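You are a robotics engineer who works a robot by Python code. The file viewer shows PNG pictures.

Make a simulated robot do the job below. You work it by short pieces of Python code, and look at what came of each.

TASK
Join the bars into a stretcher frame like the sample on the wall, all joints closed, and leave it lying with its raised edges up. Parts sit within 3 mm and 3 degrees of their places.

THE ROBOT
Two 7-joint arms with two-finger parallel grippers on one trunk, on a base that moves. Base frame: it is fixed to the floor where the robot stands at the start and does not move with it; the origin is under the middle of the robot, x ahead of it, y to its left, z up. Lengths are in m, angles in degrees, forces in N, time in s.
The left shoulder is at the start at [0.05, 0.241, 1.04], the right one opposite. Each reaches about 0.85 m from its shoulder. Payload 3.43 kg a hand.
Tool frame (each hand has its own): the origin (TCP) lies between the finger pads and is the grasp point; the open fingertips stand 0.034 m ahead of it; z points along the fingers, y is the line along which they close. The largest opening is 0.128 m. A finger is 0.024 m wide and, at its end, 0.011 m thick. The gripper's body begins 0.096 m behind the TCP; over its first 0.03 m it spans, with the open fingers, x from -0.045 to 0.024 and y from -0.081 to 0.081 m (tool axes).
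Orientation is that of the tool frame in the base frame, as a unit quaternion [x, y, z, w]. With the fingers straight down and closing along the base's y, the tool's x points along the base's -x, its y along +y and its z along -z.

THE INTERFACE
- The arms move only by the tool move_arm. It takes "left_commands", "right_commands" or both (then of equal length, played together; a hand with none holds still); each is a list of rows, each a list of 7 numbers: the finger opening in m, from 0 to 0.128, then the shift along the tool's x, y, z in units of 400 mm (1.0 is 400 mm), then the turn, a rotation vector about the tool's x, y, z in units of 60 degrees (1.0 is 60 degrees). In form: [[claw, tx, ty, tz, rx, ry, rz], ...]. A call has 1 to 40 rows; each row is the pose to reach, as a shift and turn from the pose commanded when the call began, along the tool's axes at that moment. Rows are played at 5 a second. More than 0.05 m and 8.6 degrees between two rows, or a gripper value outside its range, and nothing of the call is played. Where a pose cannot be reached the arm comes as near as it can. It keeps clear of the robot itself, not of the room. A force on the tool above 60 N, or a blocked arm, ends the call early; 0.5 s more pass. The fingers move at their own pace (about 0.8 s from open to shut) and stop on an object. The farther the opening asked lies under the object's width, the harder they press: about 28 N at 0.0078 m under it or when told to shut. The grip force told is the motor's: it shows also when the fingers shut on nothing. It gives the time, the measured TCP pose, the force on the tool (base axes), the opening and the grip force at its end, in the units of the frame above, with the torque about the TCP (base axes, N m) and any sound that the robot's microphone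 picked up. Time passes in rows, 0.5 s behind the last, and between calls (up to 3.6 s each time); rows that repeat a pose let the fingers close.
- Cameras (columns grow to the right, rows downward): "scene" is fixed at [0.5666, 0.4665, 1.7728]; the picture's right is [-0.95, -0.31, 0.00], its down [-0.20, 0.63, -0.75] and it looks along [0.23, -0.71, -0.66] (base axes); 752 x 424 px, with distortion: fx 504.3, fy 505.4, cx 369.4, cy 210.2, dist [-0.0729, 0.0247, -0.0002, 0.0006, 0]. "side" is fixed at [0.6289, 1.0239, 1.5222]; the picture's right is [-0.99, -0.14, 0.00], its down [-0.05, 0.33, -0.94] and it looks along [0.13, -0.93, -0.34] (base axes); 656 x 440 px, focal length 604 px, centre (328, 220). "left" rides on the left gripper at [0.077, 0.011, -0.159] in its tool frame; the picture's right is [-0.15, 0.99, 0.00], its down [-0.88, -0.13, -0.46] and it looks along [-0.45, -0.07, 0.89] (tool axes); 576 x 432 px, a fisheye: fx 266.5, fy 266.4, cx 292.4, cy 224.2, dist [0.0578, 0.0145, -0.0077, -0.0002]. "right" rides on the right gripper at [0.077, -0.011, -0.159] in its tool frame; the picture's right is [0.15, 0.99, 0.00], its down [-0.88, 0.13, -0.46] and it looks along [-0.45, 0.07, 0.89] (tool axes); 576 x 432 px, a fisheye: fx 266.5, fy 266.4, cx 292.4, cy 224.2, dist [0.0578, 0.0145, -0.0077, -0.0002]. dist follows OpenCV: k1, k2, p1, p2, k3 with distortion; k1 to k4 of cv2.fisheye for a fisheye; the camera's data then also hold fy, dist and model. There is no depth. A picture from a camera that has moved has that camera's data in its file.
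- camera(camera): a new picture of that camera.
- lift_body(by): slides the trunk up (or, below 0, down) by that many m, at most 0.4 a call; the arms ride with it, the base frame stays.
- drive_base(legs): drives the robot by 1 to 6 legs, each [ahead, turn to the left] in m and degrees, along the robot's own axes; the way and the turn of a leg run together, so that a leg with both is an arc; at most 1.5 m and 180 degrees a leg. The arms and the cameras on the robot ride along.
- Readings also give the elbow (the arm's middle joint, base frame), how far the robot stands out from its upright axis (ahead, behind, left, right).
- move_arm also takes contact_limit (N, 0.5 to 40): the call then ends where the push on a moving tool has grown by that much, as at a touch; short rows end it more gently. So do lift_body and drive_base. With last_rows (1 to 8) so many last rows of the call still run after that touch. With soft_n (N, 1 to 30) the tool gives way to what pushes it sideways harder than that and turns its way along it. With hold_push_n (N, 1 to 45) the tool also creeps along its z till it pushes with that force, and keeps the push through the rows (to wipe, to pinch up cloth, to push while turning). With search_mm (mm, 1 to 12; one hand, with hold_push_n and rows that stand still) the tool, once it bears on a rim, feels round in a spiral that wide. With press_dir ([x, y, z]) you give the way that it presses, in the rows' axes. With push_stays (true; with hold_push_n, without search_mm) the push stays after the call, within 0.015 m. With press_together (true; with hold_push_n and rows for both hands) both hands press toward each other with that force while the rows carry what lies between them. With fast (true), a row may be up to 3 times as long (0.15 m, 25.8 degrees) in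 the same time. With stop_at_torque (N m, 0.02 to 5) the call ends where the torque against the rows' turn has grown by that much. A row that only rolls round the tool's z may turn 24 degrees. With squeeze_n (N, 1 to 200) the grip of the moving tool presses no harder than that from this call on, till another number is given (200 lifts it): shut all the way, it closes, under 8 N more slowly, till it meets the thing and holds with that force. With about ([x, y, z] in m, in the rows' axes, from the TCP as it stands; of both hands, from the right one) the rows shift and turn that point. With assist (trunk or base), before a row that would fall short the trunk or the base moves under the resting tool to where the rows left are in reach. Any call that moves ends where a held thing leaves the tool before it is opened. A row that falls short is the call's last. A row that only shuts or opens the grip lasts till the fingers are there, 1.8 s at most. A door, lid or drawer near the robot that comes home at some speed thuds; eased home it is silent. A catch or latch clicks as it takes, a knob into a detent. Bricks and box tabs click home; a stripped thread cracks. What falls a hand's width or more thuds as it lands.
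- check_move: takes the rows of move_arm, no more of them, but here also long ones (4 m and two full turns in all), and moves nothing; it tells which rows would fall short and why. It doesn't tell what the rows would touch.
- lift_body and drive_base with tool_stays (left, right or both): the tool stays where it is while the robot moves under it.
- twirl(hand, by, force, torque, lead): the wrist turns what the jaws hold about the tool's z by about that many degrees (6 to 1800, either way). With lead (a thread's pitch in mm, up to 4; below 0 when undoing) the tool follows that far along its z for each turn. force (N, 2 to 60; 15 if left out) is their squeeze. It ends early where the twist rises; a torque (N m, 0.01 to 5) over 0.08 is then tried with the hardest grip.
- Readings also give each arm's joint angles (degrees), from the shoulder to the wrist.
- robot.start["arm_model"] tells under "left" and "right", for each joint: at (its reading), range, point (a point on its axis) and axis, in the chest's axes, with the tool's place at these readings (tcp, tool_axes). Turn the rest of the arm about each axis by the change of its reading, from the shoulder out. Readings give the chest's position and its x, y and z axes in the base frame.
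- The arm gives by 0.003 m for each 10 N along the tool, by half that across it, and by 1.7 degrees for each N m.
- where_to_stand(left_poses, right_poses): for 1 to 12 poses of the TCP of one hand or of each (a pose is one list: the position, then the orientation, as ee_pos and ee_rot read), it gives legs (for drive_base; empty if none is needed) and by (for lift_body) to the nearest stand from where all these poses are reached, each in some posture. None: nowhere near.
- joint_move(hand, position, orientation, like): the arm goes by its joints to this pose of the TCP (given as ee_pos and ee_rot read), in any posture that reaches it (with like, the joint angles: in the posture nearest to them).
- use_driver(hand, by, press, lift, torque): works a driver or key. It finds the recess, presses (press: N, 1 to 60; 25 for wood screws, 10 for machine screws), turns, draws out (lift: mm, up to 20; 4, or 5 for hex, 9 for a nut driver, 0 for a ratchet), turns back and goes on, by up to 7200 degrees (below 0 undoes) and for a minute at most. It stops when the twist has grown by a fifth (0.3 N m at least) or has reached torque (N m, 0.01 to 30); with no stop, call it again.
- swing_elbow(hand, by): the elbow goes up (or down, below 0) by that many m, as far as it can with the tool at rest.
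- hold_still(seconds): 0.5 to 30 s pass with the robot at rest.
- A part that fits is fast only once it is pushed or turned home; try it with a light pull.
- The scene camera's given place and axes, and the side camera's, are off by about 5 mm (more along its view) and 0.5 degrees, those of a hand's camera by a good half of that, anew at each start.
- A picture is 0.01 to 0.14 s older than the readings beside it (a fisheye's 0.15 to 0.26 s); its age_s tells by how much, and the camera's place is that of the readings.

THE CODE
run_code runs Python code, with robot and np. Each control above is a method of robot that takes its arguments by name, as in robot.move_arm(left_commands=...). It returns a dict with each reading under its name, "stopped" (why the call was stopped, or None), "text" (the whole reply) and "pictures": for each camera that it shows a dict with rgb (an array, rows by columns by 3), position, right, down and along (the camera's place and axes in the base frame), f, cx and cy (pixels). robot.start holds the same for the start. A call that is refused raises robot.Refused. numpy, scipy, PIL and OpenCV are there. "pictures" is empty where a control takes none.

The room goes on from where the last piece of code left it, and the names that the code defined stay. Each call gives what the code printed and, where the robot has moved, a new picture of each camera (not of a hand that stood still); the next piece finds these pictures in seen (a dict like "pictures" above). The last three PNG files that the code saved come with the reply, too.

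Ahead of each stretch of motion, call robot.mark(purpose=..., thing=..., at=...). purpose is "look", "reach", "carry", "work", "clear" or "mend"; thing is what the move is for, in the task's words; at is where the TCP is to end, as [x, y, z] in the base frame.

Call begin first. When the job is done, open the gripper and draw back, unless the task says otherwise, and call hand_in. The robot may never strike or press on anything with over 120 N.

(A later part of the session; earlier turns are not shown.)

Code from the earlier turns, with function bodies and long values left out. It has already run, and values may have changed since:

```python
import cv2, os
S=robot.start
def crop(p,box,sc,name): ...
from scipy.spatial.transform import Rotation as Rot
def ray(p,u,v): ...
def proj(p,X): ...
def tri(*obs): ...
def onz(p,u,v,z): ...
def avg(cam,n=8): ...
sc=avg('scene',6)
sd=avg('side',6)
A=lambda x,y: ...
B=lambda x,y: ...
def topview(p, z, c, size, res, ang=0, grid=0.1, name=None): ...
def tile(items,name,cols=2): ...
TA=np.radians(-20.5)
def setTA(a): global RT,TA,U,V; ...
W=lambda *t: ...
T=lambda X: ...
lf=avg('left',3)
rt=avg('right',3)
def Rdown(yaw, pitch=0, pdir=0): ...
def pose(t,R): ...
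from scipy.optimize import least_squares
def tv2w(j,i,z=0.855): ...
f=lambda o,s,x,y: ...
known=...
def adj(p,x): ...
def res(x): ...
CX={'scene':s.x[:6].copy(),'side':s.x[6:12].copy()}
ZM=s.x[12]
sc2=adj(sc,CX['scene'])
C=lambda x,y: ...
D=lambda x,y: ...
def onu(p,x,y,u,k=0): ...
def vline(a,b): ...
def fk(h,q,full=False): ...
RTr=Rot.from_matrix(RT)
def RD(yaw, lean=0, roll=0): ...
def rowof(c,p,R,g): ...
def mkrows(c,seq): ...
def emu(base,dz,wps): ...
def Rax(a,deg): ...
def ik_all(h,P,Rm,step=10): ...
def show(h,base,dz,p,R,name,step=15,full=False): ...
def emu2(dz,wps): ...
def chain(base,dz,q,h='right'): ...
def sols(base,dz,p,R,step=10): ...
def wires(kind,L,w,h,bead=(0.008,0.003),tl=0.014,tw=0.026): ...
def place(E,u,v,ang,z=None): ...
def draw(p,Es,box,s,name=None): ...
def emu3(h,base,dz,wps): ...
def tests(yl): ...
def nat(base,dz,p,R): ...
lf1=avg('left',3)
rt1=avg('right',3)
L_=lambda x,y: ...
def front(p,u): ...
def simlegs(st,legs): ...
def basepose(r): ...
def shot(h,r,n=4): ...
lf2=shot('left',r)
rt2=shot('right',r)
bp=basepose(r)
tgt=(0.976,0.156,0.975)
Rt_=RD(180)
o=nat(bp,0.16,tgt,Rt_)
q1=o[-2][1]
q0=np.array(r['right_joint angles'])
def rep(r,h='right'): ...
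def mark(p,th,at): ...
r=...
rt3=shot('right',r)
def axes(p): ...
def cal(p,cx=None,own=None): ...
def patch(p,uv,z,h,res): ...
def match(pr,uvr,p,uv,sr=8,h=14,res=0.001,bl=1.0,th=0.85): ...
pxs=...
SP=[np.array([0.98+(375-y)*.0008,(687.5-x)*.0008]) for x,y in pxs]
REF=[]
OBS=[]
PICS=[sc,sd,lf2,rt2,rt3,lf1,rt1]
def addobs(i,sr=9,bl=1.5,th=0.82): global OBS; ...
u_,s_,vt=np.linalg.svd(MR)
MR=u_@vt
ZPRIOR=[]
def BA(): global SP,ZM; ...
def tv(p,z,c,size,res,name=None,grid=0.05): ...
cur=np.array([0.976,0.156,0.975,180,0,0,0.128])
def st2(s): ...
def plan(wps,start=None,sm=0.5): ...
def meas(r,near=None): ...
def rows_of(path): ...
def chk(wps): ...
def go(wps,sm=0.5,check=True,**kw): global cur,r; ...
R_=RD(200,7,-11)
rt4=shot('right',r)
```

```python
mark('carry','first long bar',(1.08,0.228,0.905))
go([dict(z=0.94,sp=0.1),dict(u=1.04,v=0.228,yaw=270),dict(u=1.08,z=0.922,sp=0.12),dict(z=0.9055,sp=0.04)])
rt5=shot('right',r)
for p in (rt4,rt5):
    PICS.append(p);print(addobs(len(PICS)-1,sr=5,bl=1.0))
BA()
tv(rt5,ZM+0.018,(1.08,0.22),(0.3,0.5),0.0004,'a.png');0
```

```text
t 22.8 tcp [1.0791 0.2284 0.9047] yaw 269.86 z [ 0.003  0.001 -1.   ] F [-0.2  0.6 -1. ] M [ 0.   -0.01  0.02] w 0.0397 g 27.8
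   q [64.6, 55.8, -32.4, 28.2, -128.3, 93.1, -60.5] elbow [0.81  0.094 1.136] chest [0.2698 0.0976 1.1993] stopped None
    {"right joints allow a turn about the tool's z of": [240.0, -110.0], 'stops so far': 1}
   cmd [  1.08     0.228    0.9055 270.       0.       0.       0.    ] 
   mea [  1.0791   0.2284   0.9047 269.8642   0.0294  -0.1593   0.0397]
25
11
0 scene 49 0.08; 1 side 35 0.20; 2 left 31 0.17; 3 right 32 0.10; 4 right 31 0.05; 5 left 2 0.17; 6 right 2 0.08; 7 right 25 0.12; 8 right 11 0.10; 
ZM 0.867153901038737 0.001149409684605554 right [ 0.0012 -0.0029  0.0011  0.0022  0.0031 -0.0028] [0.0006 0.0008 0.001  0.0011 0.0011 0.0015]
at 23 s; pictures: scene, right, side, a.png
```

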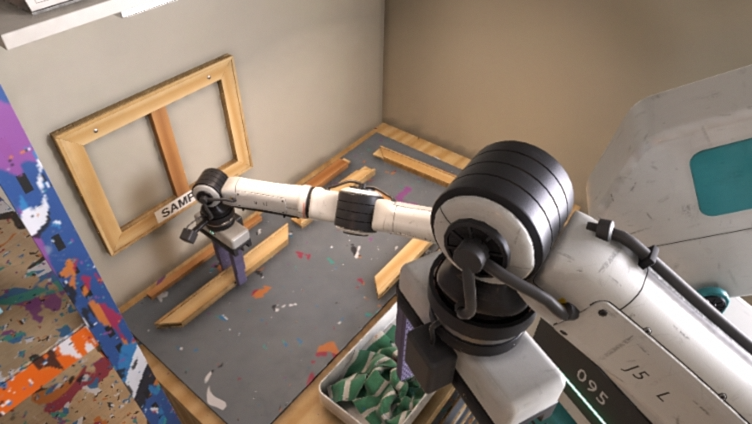

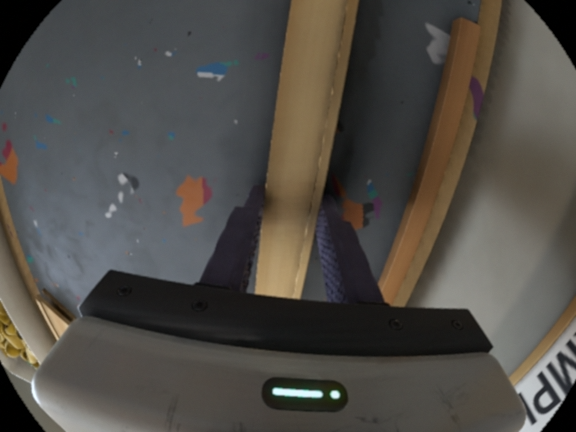

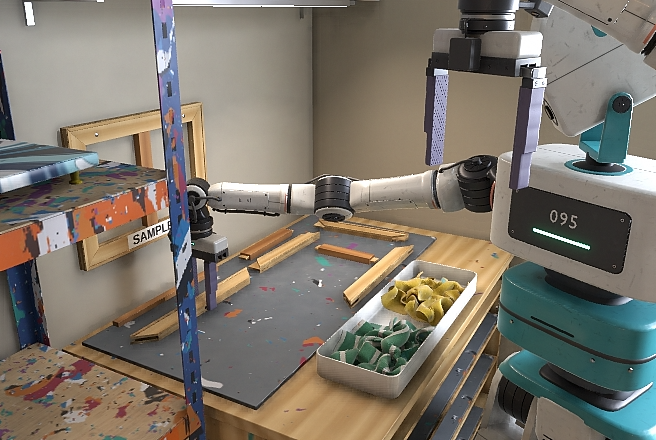

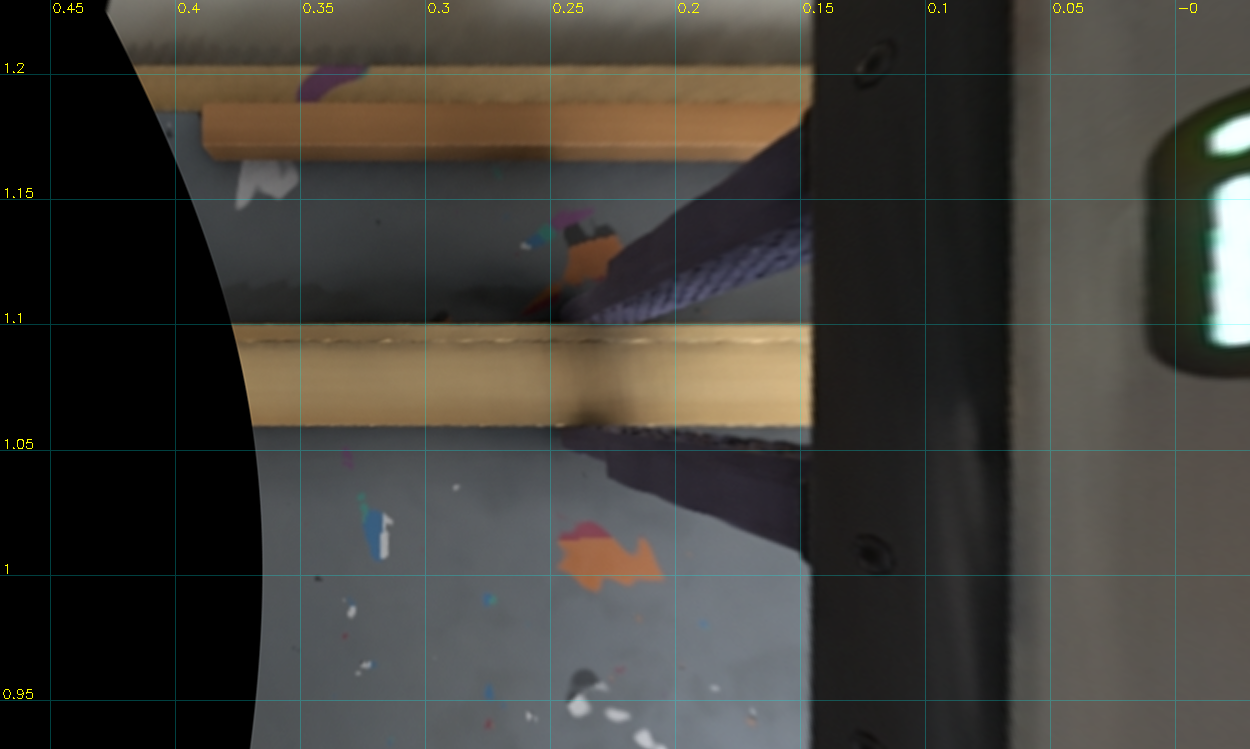

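```python
mark('work','first long bar',(1.151,0.228,0.917))
go([dict(g=0.056,t=0.05),dict(t=0.35),dict(u=1.125,roll=-20,z=0.917,sp=0.05,w=22),dict(u=1.138,sp=0.04)],sm=0.3)
go([dict(u=1.158,sp=0.015)],sm=0.1,contact_limit=4)
rt6=shot('right',r);sc6=avg('scene',3);sc6['cam']='scene'
tv(rt6,ZM+0.018,(1.1,0.22),(0.3,0.5),0.0004,'a.png');0
```

```text
t 25.5 tcp [1.1366 0.2282 0.9157] yaw 270.10 z [ 0.342 -0.001 -0.94 ] F [-1.   0.6 -0.6] M [0.04 0.03 0.  ] w 0.0559 g 0.3
   q [54.8, 61.4, -32.9, 43.8, -131.9, 79.2, -51.2] elbow [0.813 0.058 1.124] chest [0.2695 0.0976 1.1994] stopped None
    {"right joints allow a turn about the tool's z of": [230.0, -120.0], 'stops so far': 1}
   cmd [  1.138   0.228   0.917 270.      0.    -20.      0.056] 
   mea [  1.1366   0.2282   0.9157 270.1317  -0.0854 -19.9686   0.0559]
t 27.4 tcp [1.1502 0.2285 0.9156] yaw 270.07 z [ 0.342 -0.003 -0.94 ] F [-0.9 -0.9 -0.9] M [ 0.    0.02 -0.01] w 0.0561 g 1.1
   q [60.5, 58.4, -34.4, 35.2, -134.1, 77.3, -55.7] elbow [0.813 0.08  1.13 ] chest [0.2696 0.0976 1.1993] stopped stopped in row 7 (right hand): the force on the tool changed by as much as was asked; the commanded pose now lies on the row's line, as far along as the tool got
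    {"right joints allow a turn about the tool's z of": [230.0, -120.0], 'stops so far': 1, 'stopped in row 7 (right hand)': "the force on the tool changed by as much as was asked; the commanded pose now lies on the row's line, as far along as the tool got"}
   cmd [  1.1502   0.2285   0.9156 270.1612  -0.2525 -19.9971   0.056 ] 
   mea [  1.1502   0.2285   0.9156 270.1612  -0.2525 -19.9971   0.0561]
at 27 s; pictures: scene, right, side, a.png
```

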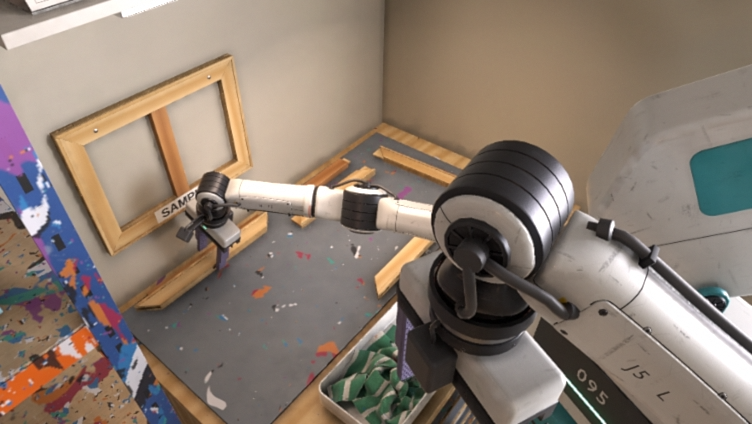

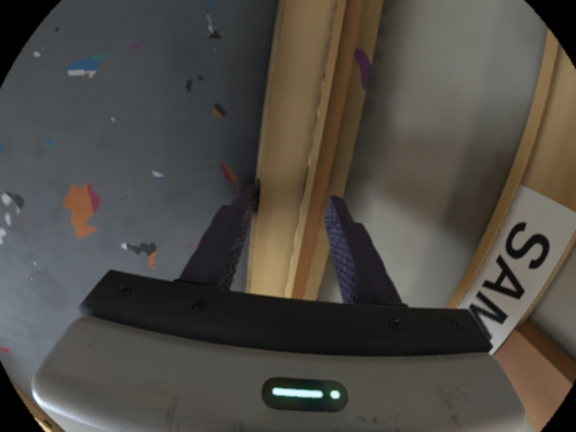

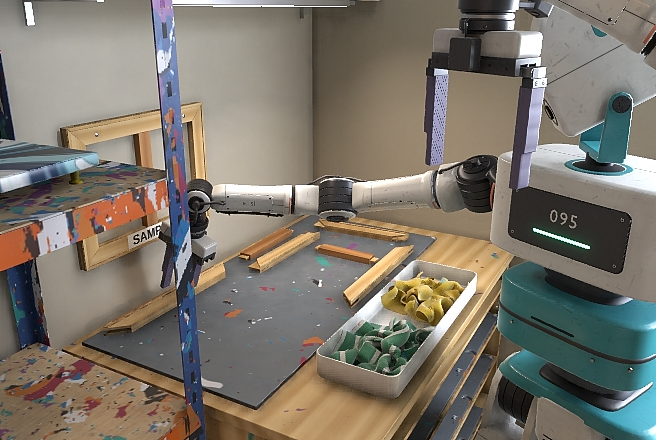

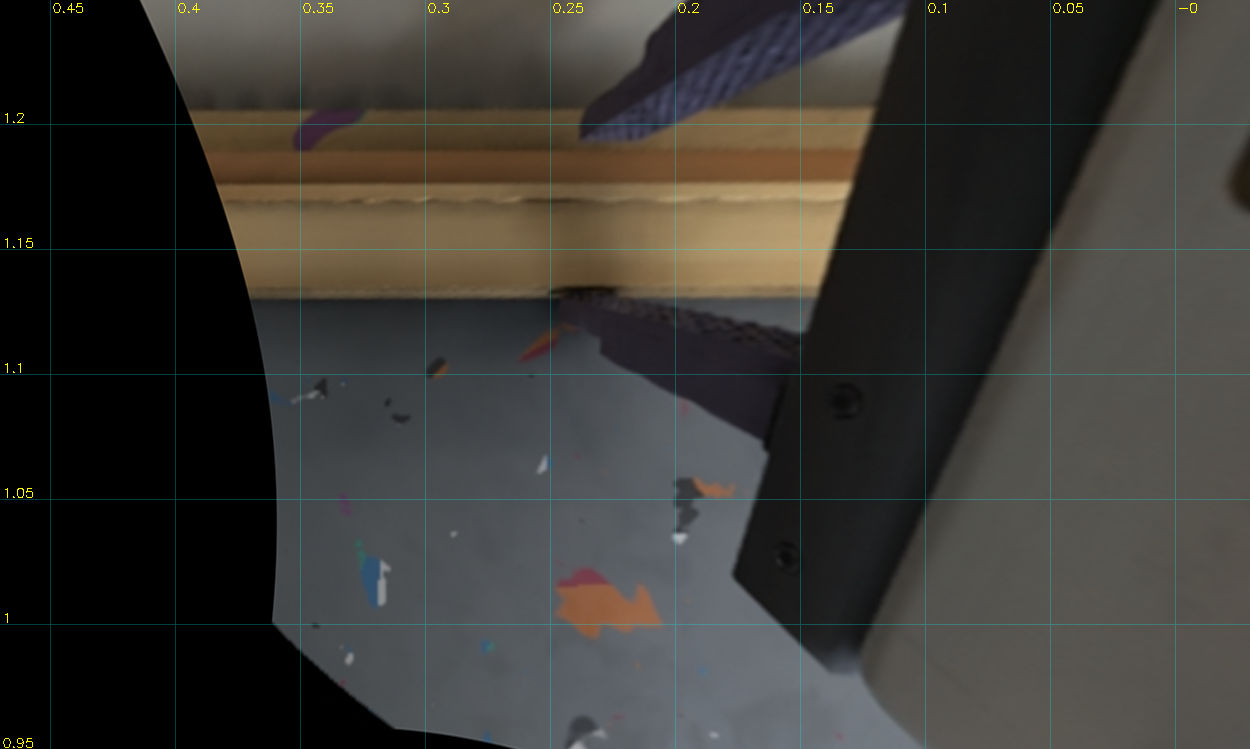

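```python
cur=np.array([1.1505,0.228,0.917,270,0,-20,0.056])
def go(wps,sm=0.5,check=True,**kw):
    global cur,r
    path=plan(wps,sm=sm);assert len(path)<=40,len(path);rows=rows_of(path);c0=cur.copy()
    if check:
        t=robot.check_move(right_commands=rows)['text']
        if 'every row' not in t: raise RuntimeError(t)
    r=robot.move_arm(right_commands=rows,**kw)
    if r['stopped'] is None and not any(k in kw for k in('soft_n','hold_push_n')): cur=path[-1]
    elif r['stopped'] and "on the row's line" in r['stopped']:
        P=np.array([c0]+path);tt=np.linspace(0,len(P)-1,2000);D_=np.stack([np.interp(tt,np.arange(len(P)),P[:,i]) for i in range(7)],1)
        cur=D_[np.argmin(np.linalg.norm(D_[:,:3]-meas(r)[:3],axis=1))];cur[6]=path[-1][6]
    else: g=path[-1][6];cur=meas(r,path[-1][3]);cur[6]=g
    rep(r);print('   cmd',cur,'\n   mea',meas(r));return r
def rep(r,h='right'):
    print('t',r['time_s'],'F',T(r[h+'_wrist_force']).round(1),'M',T(r[h+'_ft_torque']).round(2),'w',r[h+'_width'],'g',r[h+'_grasp_force'],'Fmean',T(r['right_mean force']).round(2) if 'right_mean force' in r else None)
    print('   q',r[h+'_joint angles'],'elbow',T(r[h+'_elbow']).round(3),'chest',T(r['chest position']).round(4),'stopped',r['stopped'])
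    ex={k:v for k,v in r.items() if k not in S and not any(s in k for s in('mean force','joints allow','stops so far','stopped in'))}
    if ex:print('   ',ex)
PICS.append(rt6);print(addobs(len(PICS)-1,sr=5,bl=1.0))
for px in [(1079,112),(1456,260)]: print('S2 tip',T(onz(cal(sc),130+(px[0]+.5)/4.3-.5,120+(px[1]+.5)/4.3-.5,ZM+0.021)))
print(chk([dict(u=1.125,z=0.96),dict(u=0.955,v=-0.375,z=0.965,yaw=184,lean=12,roll=0),dict(u=0.966,z=0.907),dict(z=0.95),dict(u=0.97,v=0.048,yaw=180),dict(z=0.907),dict(u=1.03)]))
mark('clear','first long bar',(1.13,0.228,0.955))
mark('reach','right short bar',(0.966,-0.377,0.907))
go([dict(u=1.128,z=0.962,sp=0.1),dict(u=0.958,v=-0.376,z=0.962,yaw=184,lean=12,roll=0,g=0.07,sp=0.2)])
rt7=shot('right',r);sc7=avg('scene',4);sc7['cam']='scene';sd7=avg('side',4);sd7['cam']='side'
PICS.append(rt7);print(addobs(len(PICS)-1,sr=6,bl=1.5));BA()
tv(rt7,ZM+0.018,(1.0,-0.25),(0.44,0.55),0.0004,'a.png');0
```

```text
4
S2 tip [ 1.1206 -0.3868  0.8882]
S2 tip [ 0.8256 -0.4079  0.8882]
every row is in reach
t 32.2 F [-0.2  0.  -0.1] M [-0.03  0.01  0.01] w 0.07 g 0.0 Fmean None
   q [66.3, 129.8, -115.6, 44.3, -38.4, 63.8, -37.5] elbow [ 0.666 -0.218  1.264] chest [0.2697 0.0975 1.1986] stopped None
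   cmd [  0.958  -0.376   0.962 184.     12.      0.      0.07 ] 
   mea [  0.9577  -0.3752   0.9627 184.0741  12.0114   0.3749   0.07  ]
9
0 scene 49 0.08; 1 side 35 0.20; 2 left 31 0.17; 3 right 32 0.10; 4 right 31 0.06; 5 left 2 0.19; 6 right 2 0.09; 7 right 25 0.13; 8 right 11 0.09; 9 right 4 0.08; 10 right 9 0.07; 
ZM 0.8671424502806676 0.0010683305440050864 right [ 0.0009 -0.0028  0.0012  0.0025  0.0033 -0.0023] [0.0005 0.0008 0.0009 0.0011 0.001  0.0012]
at 32 s; pictures: scene, right, side, a.png
```

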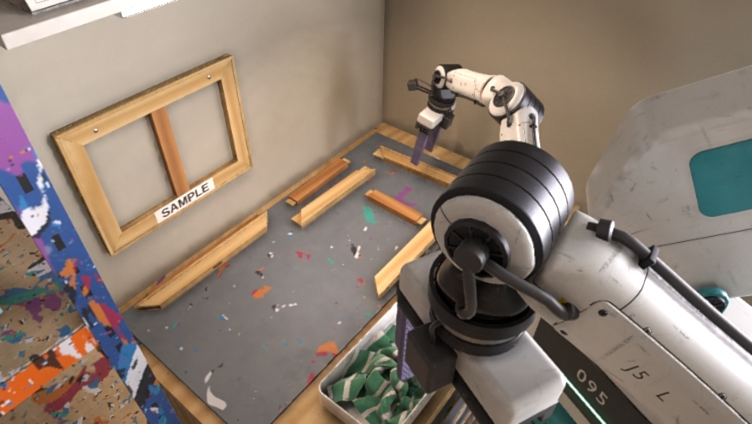

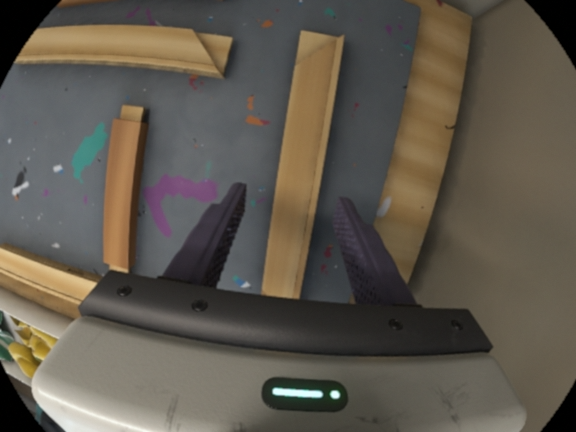

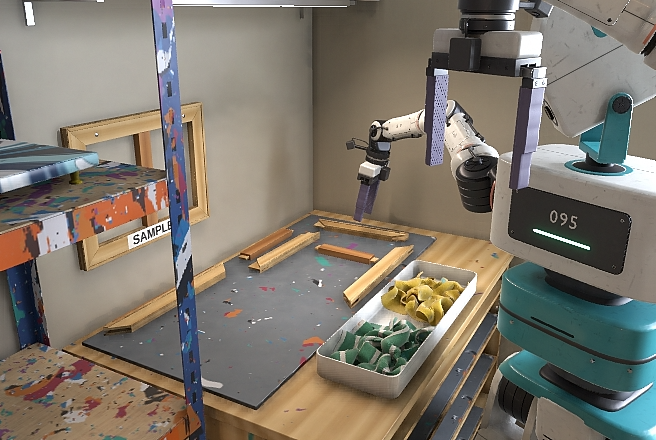

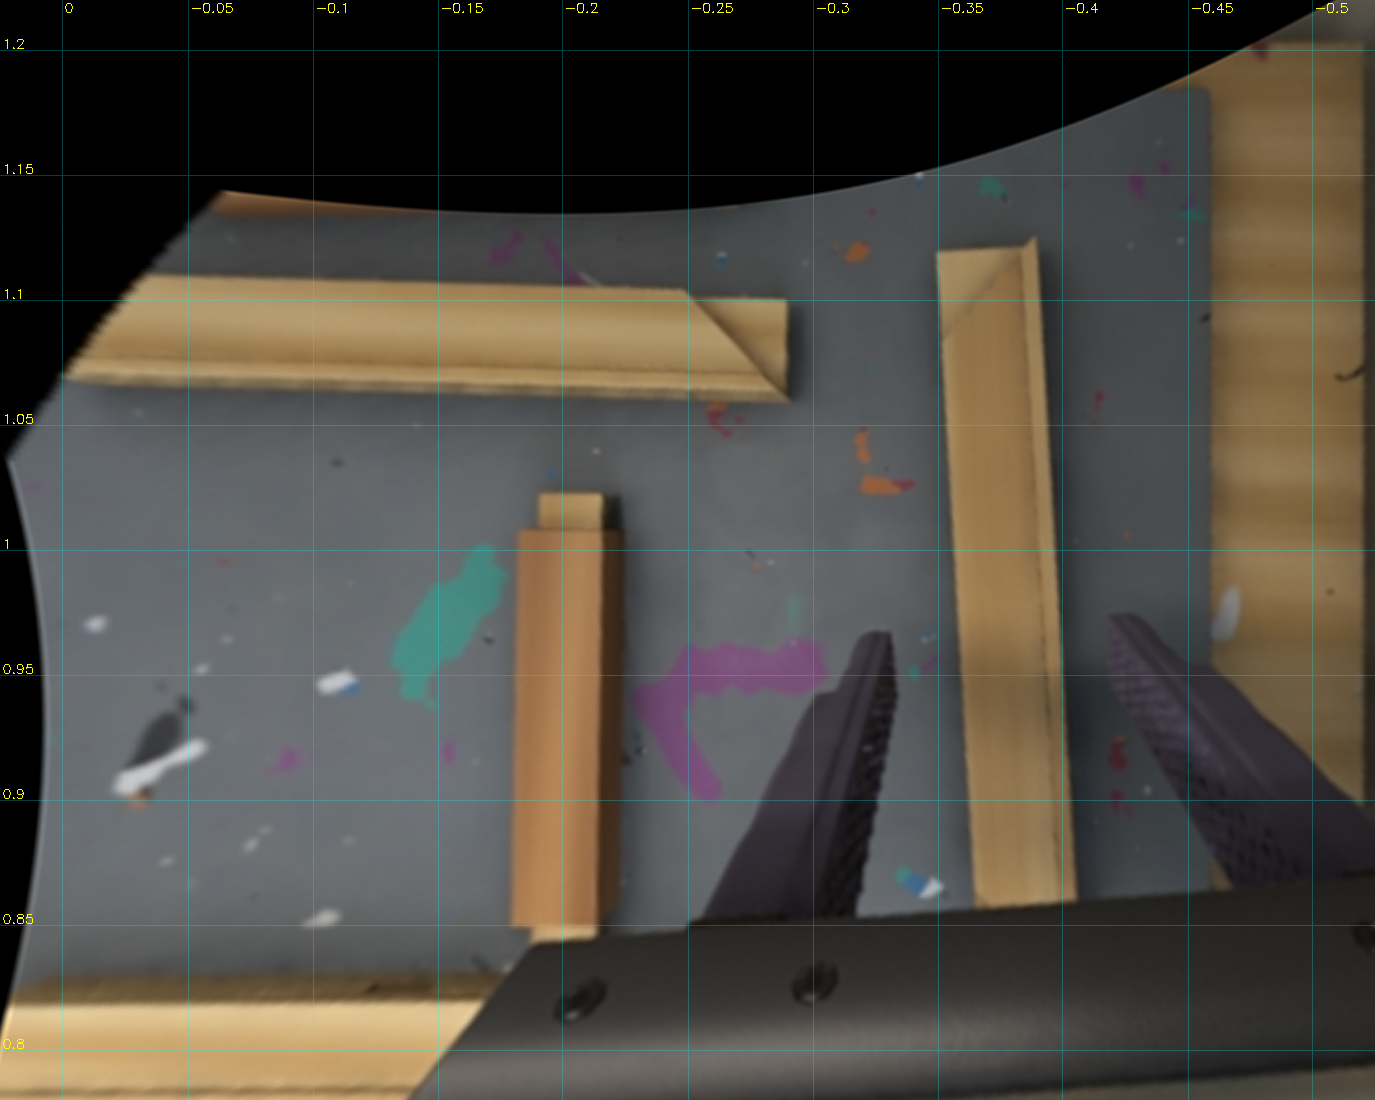

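```python
go([dict(u=0.968,v=-0.3787,z=0.93,yaw=183.5,g=0.062,sp=0.08),dict(z=0.906,g=0.058,sp=0.06)])
go([dict(g=0.0,t=0.2)],sm=0)
rt8=shot('right',r);gS2=meas(r)
PICS.append(rt8);print(addobs(len(PICS)-1,sr=6,bl=1.5))
tv(rt8,ZM+0.018,(1.03,-0.378),(0.26,0.2),0.0003,'a.png')
EL=wires('L',.4,.04,.018,bead=(0.006,0.003));ES=wires('S',.3,.04,.018,bead=(0.006,0.003));EB=wires('B',.22,.034,.018,tl=0.015)
a=draw(cal(sc7),[place(EL,1.155,0.228,-90)],(125,195,285,320),8,'b.png')
crop(sc7,(125,195,285,320),8,'c.png')
print(chk([dict(z=0.95),dict(u=0.965,v=0.048,yaw=180),dict(z=0.907),dict(u=1.03)]))
```

```text
t 33.8 F [-0.   0.1  0. ] M [ 0.02 -0.02  0.  ] w 0.0581 g 0.0 Fmean None
   q [77.9, 124.4, -125.3, 36.6, -39.8, 61.4, -39.0] elbow [ 0.685 -0.213  1.223] chest [0.2697 0.0975 1.1986] stopped None
   cmd [  0.968   -0.3787   0.906  183.5     12.       0.       0.058 ] 
   mea [  0.9676  -0.3787   0.9055 183.6751  11.9769  -0.1699   0.0581]
t 34.8 F [-0.6  0.1  0. ] M [ 0.04 -0.01  0.01] w 0.0397 g 28.2 Fmean [-0.12  0.33 -0.1 ]
   q [77.8, 124.4, -125.3, 36.7, -39.8, 61.3, -39.0] elbow [ 0.685 -0.213  1.223] chest [0.2696 0.0976 1.1986] stopped None
   cmd [  0.968   -0.3787   0.906  183.5     12.       0.       0.    ] 
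   mea [  0.9677  -0.3784   0.9056 183.6751  11.9769  -0.1699   0.0397]
5
every row is in reach
at 35 s; pictures: scene, right, side, a.png, b.png, c.png
```

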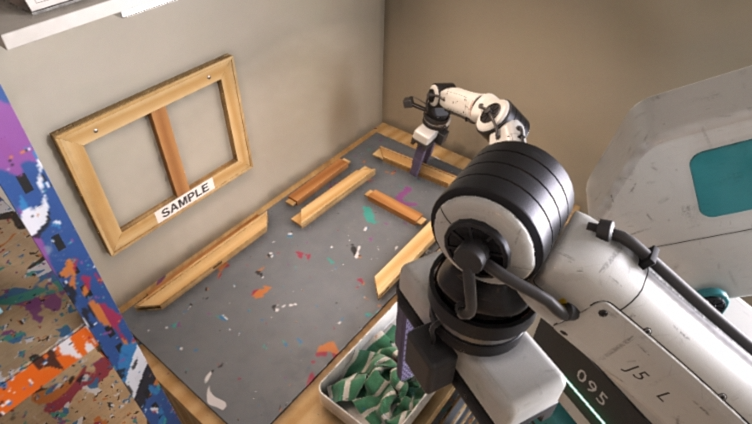

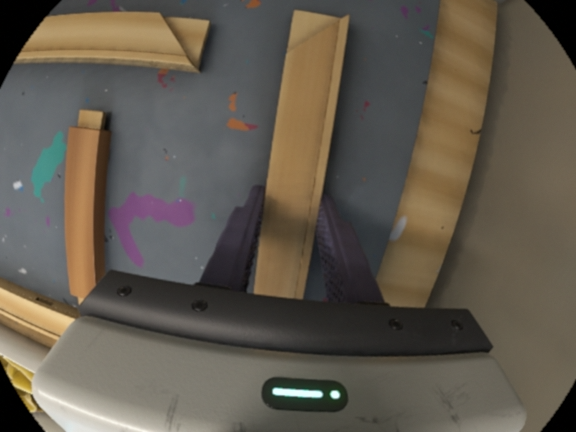

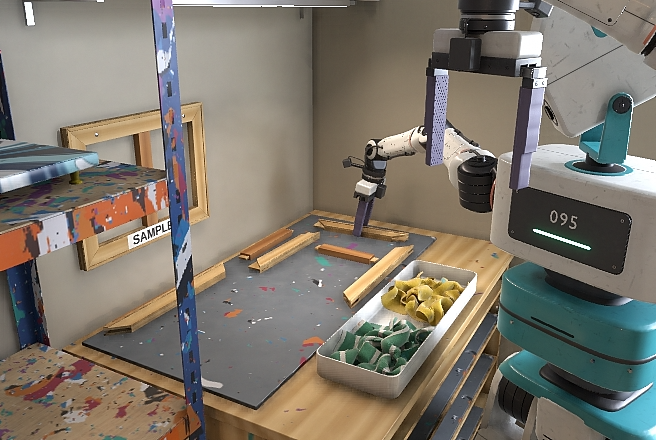

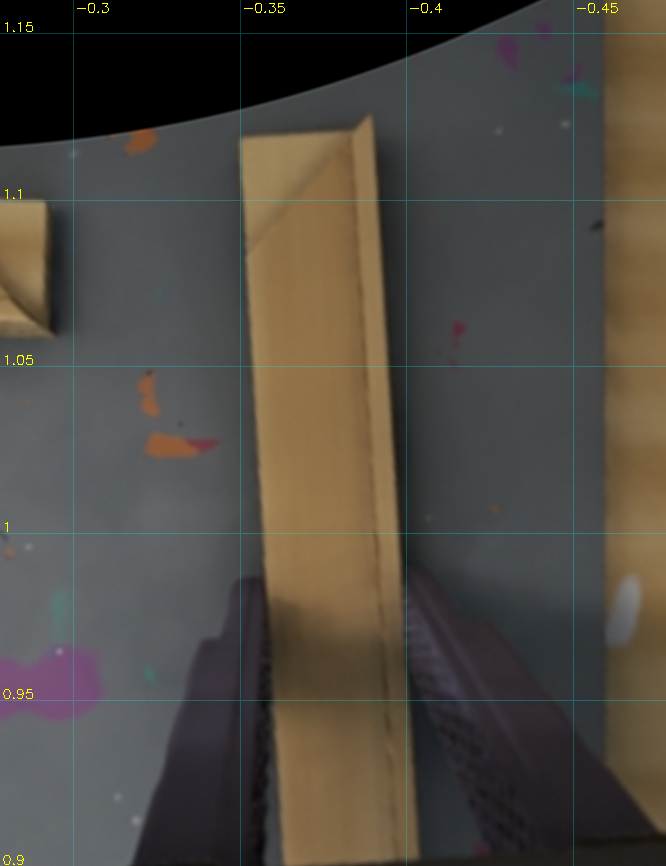

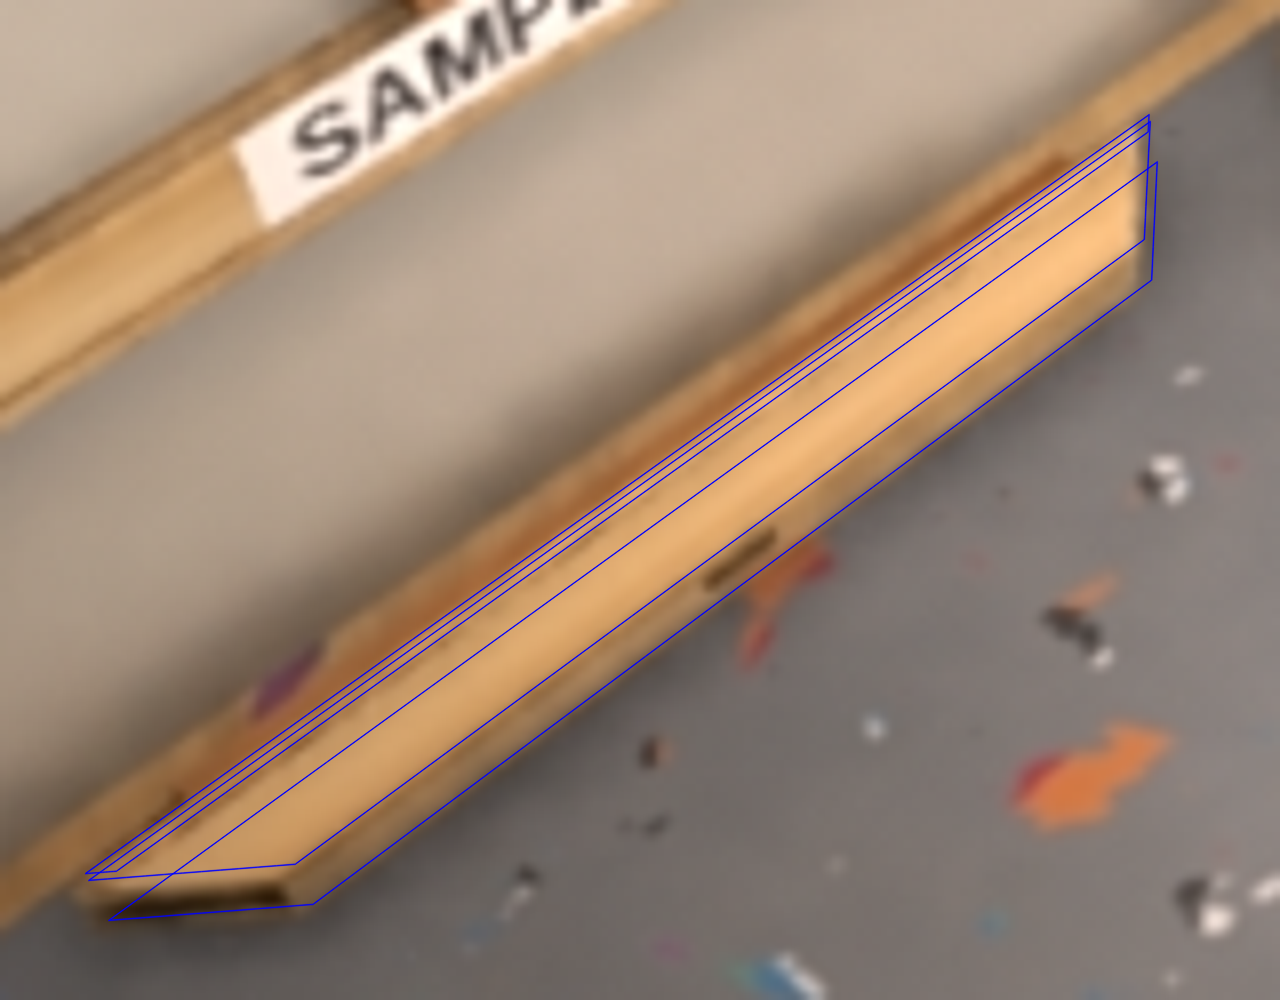

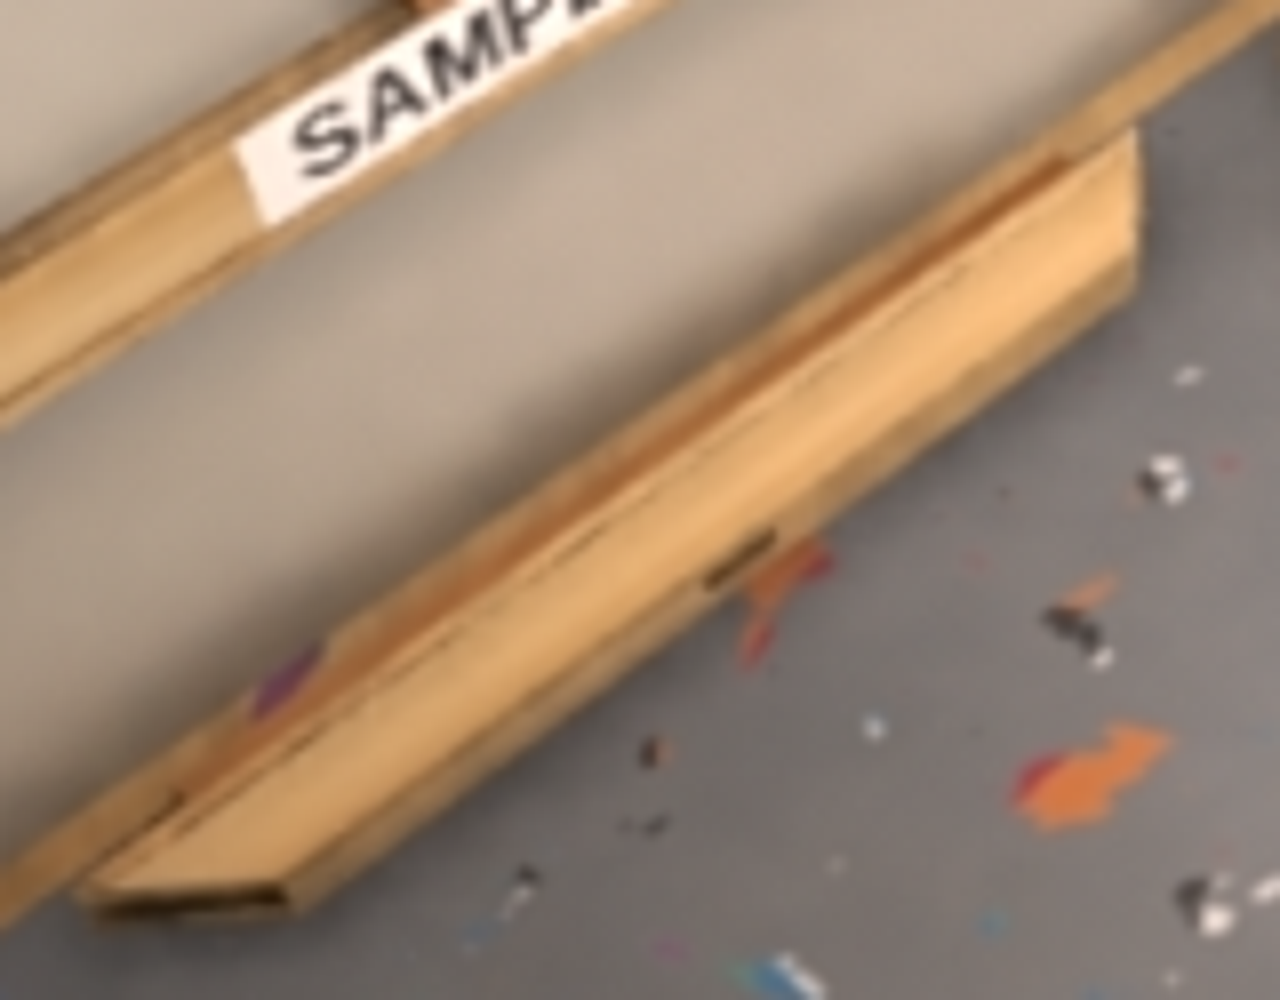

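```python
mark('carry','right short bar',(0.972,0.0535,0.906))
go([dict(z=0.948,sp=0.1),dict(u=0.973,v=0.0535,yaw=180,sp=0.18),dict(z=0.928,sp=0.06)])
rt9=shot('right',r)
PICS.append(rt9);print(addobs(len(PICS)-1,sr=6,bl=1.0));BA()
tv(rt9,ZM+0.018,(1.09,0.1),(0.2,0.4),0.0003,'a.png',0.02)
crop(rt9,(100,0,420,130),4.5,'b.png')
```

```text
t 38.9 F [-0.1 -0.1 -1.4] M [0.01 0.01 0.01] w 0.0397 g 27.9 Fmean None
   q [-1.0, 128.0, -54.5, 101.6, -56.3, 31.2, 45.0] elbow [ 0.749 -0.051  1.379] chest [0.2697 0.0975 1.199 ] stopped None
   cmd [  0.973    0.0535   0.928  180.      12.       0.       0.    ] 
   mea [  0.9737   0.0541   0.9267 180.0545  12.0272  -0.0166   0.0397]
20
0 scene 49 0.09; 1 side 35 0.19; 2 left 31 0.17; 3 right 32 0.10; 4 right 31 0.05; 5 left 2 0.20; 6 right 2 0.15; 7 right 25 0.14; 8 right 11 0.09; 9 right 4 0.09; 10 right 9 0.08; 11 right 5 0.05; 12 right 20 0.32; 
ZM 0.8669311132991727 0.001049007649149951 right [ 0.001  -0.0026  0.0013  0.003   0.0027 -0.0017] [0.0005 0.0007 0.0009 0.0009 0.0008 0.0012]
at 39 s; pictures: scene, right, side, a.png, b.png
```

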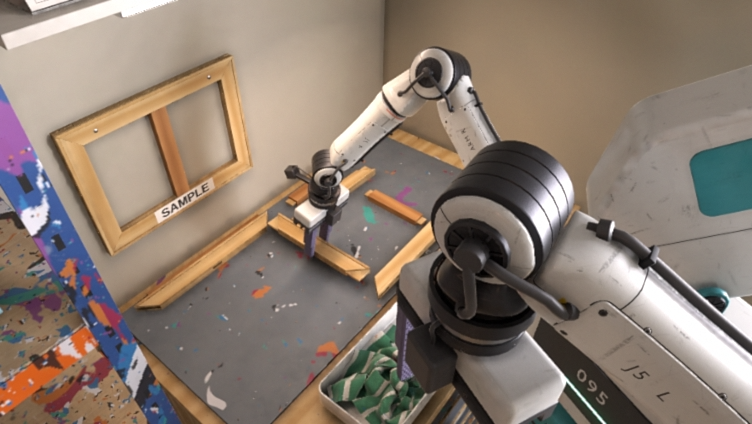

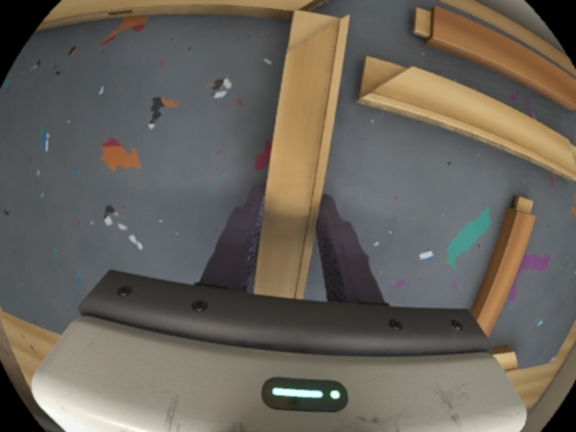

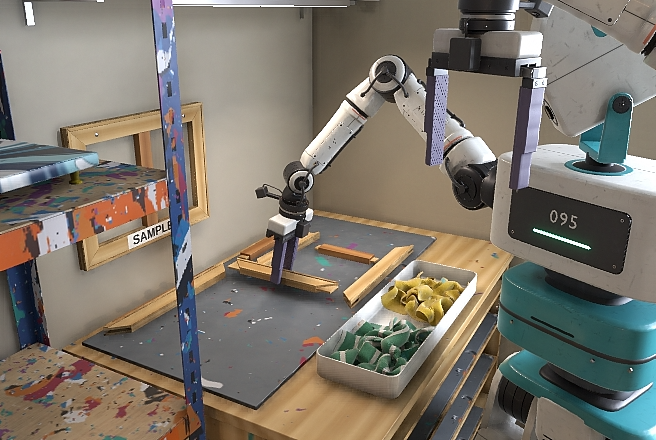

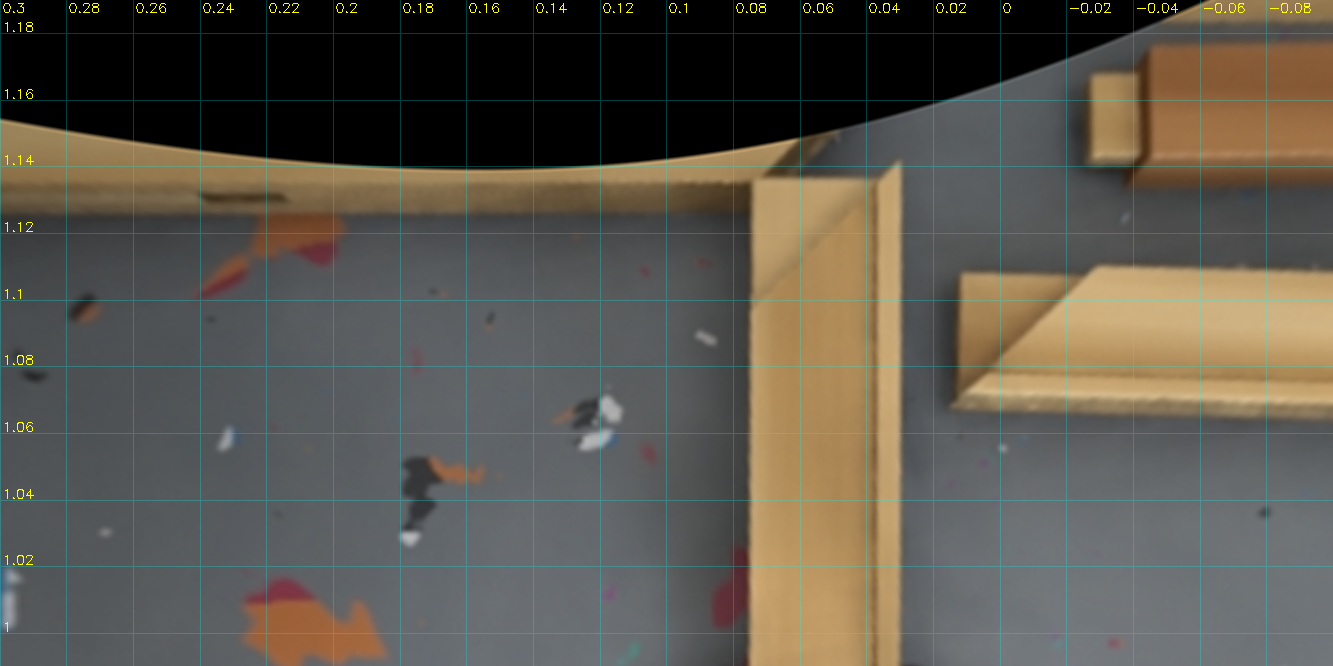

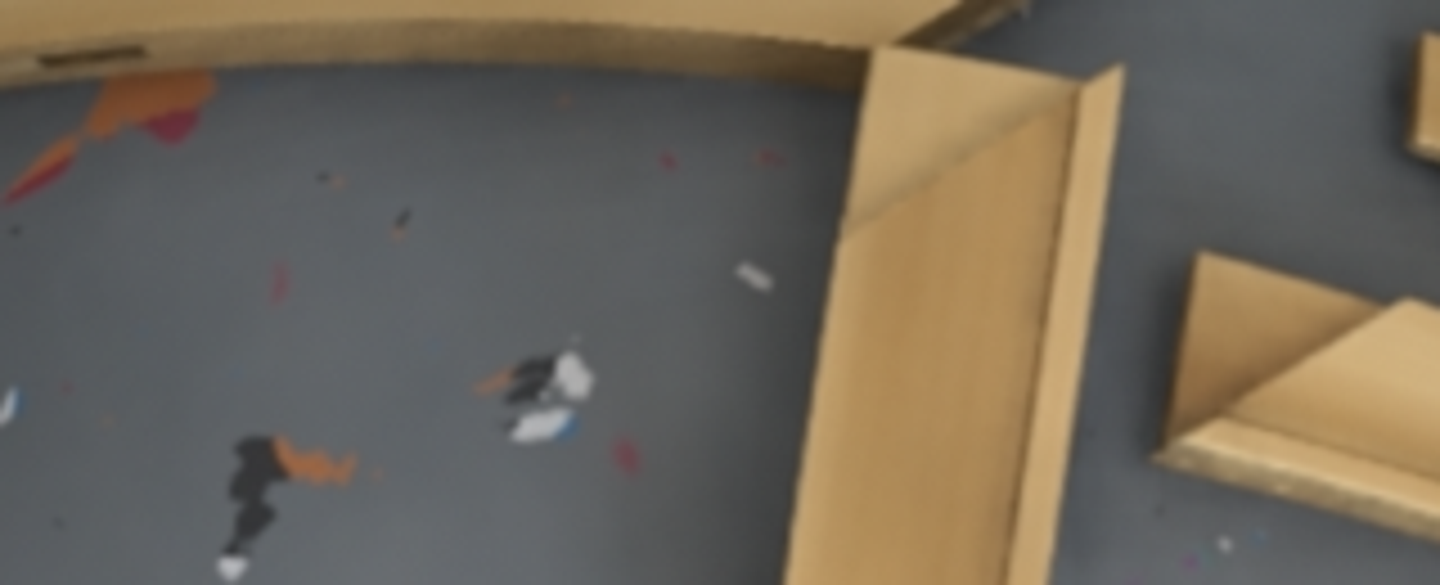

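```python
go([dict(u=0.973,v=0.0518,z=0.906,sp=0.04),dict(t=0.4)],sm=0.4)
rt10=shot('right',r)
tv(rt10,ZM+0.012,(1.11,0.06),(0.1,0.16),0.00015,'a.png',0.01)
sd10=avg('side',4);sd10['cam']='side';sc10=avg('scene',4);sc10['cam']='scene'
tile([(sd10,(200,250,270,300),10),(sc10,(245,200,315,250),10)],'b.png')
```

```text
t 40.4 F [-0.3 -0.6 -1.3] M [-0.    0.03  0.  ] w 0.0397 g 28.0 Fmean [-0.09  0.2  -0.66]
   q [-3.5, 125.7, -54.5, 100.8, -57.9, 28.5, 46.2] elbow [ 0.754 -0.048  1.364] chest [0.2698 0.0976 1.199 ] stopped None
   cmd [  0.973    0.0518   0.906  180.      12.       0.       0.    ] 
   mea [  0.9731   0.0501   0.9074 180.0545  12.0272  -0.0166   0.0397]
at 40 s; pictures: scene, right, side, a.png, b.png
```

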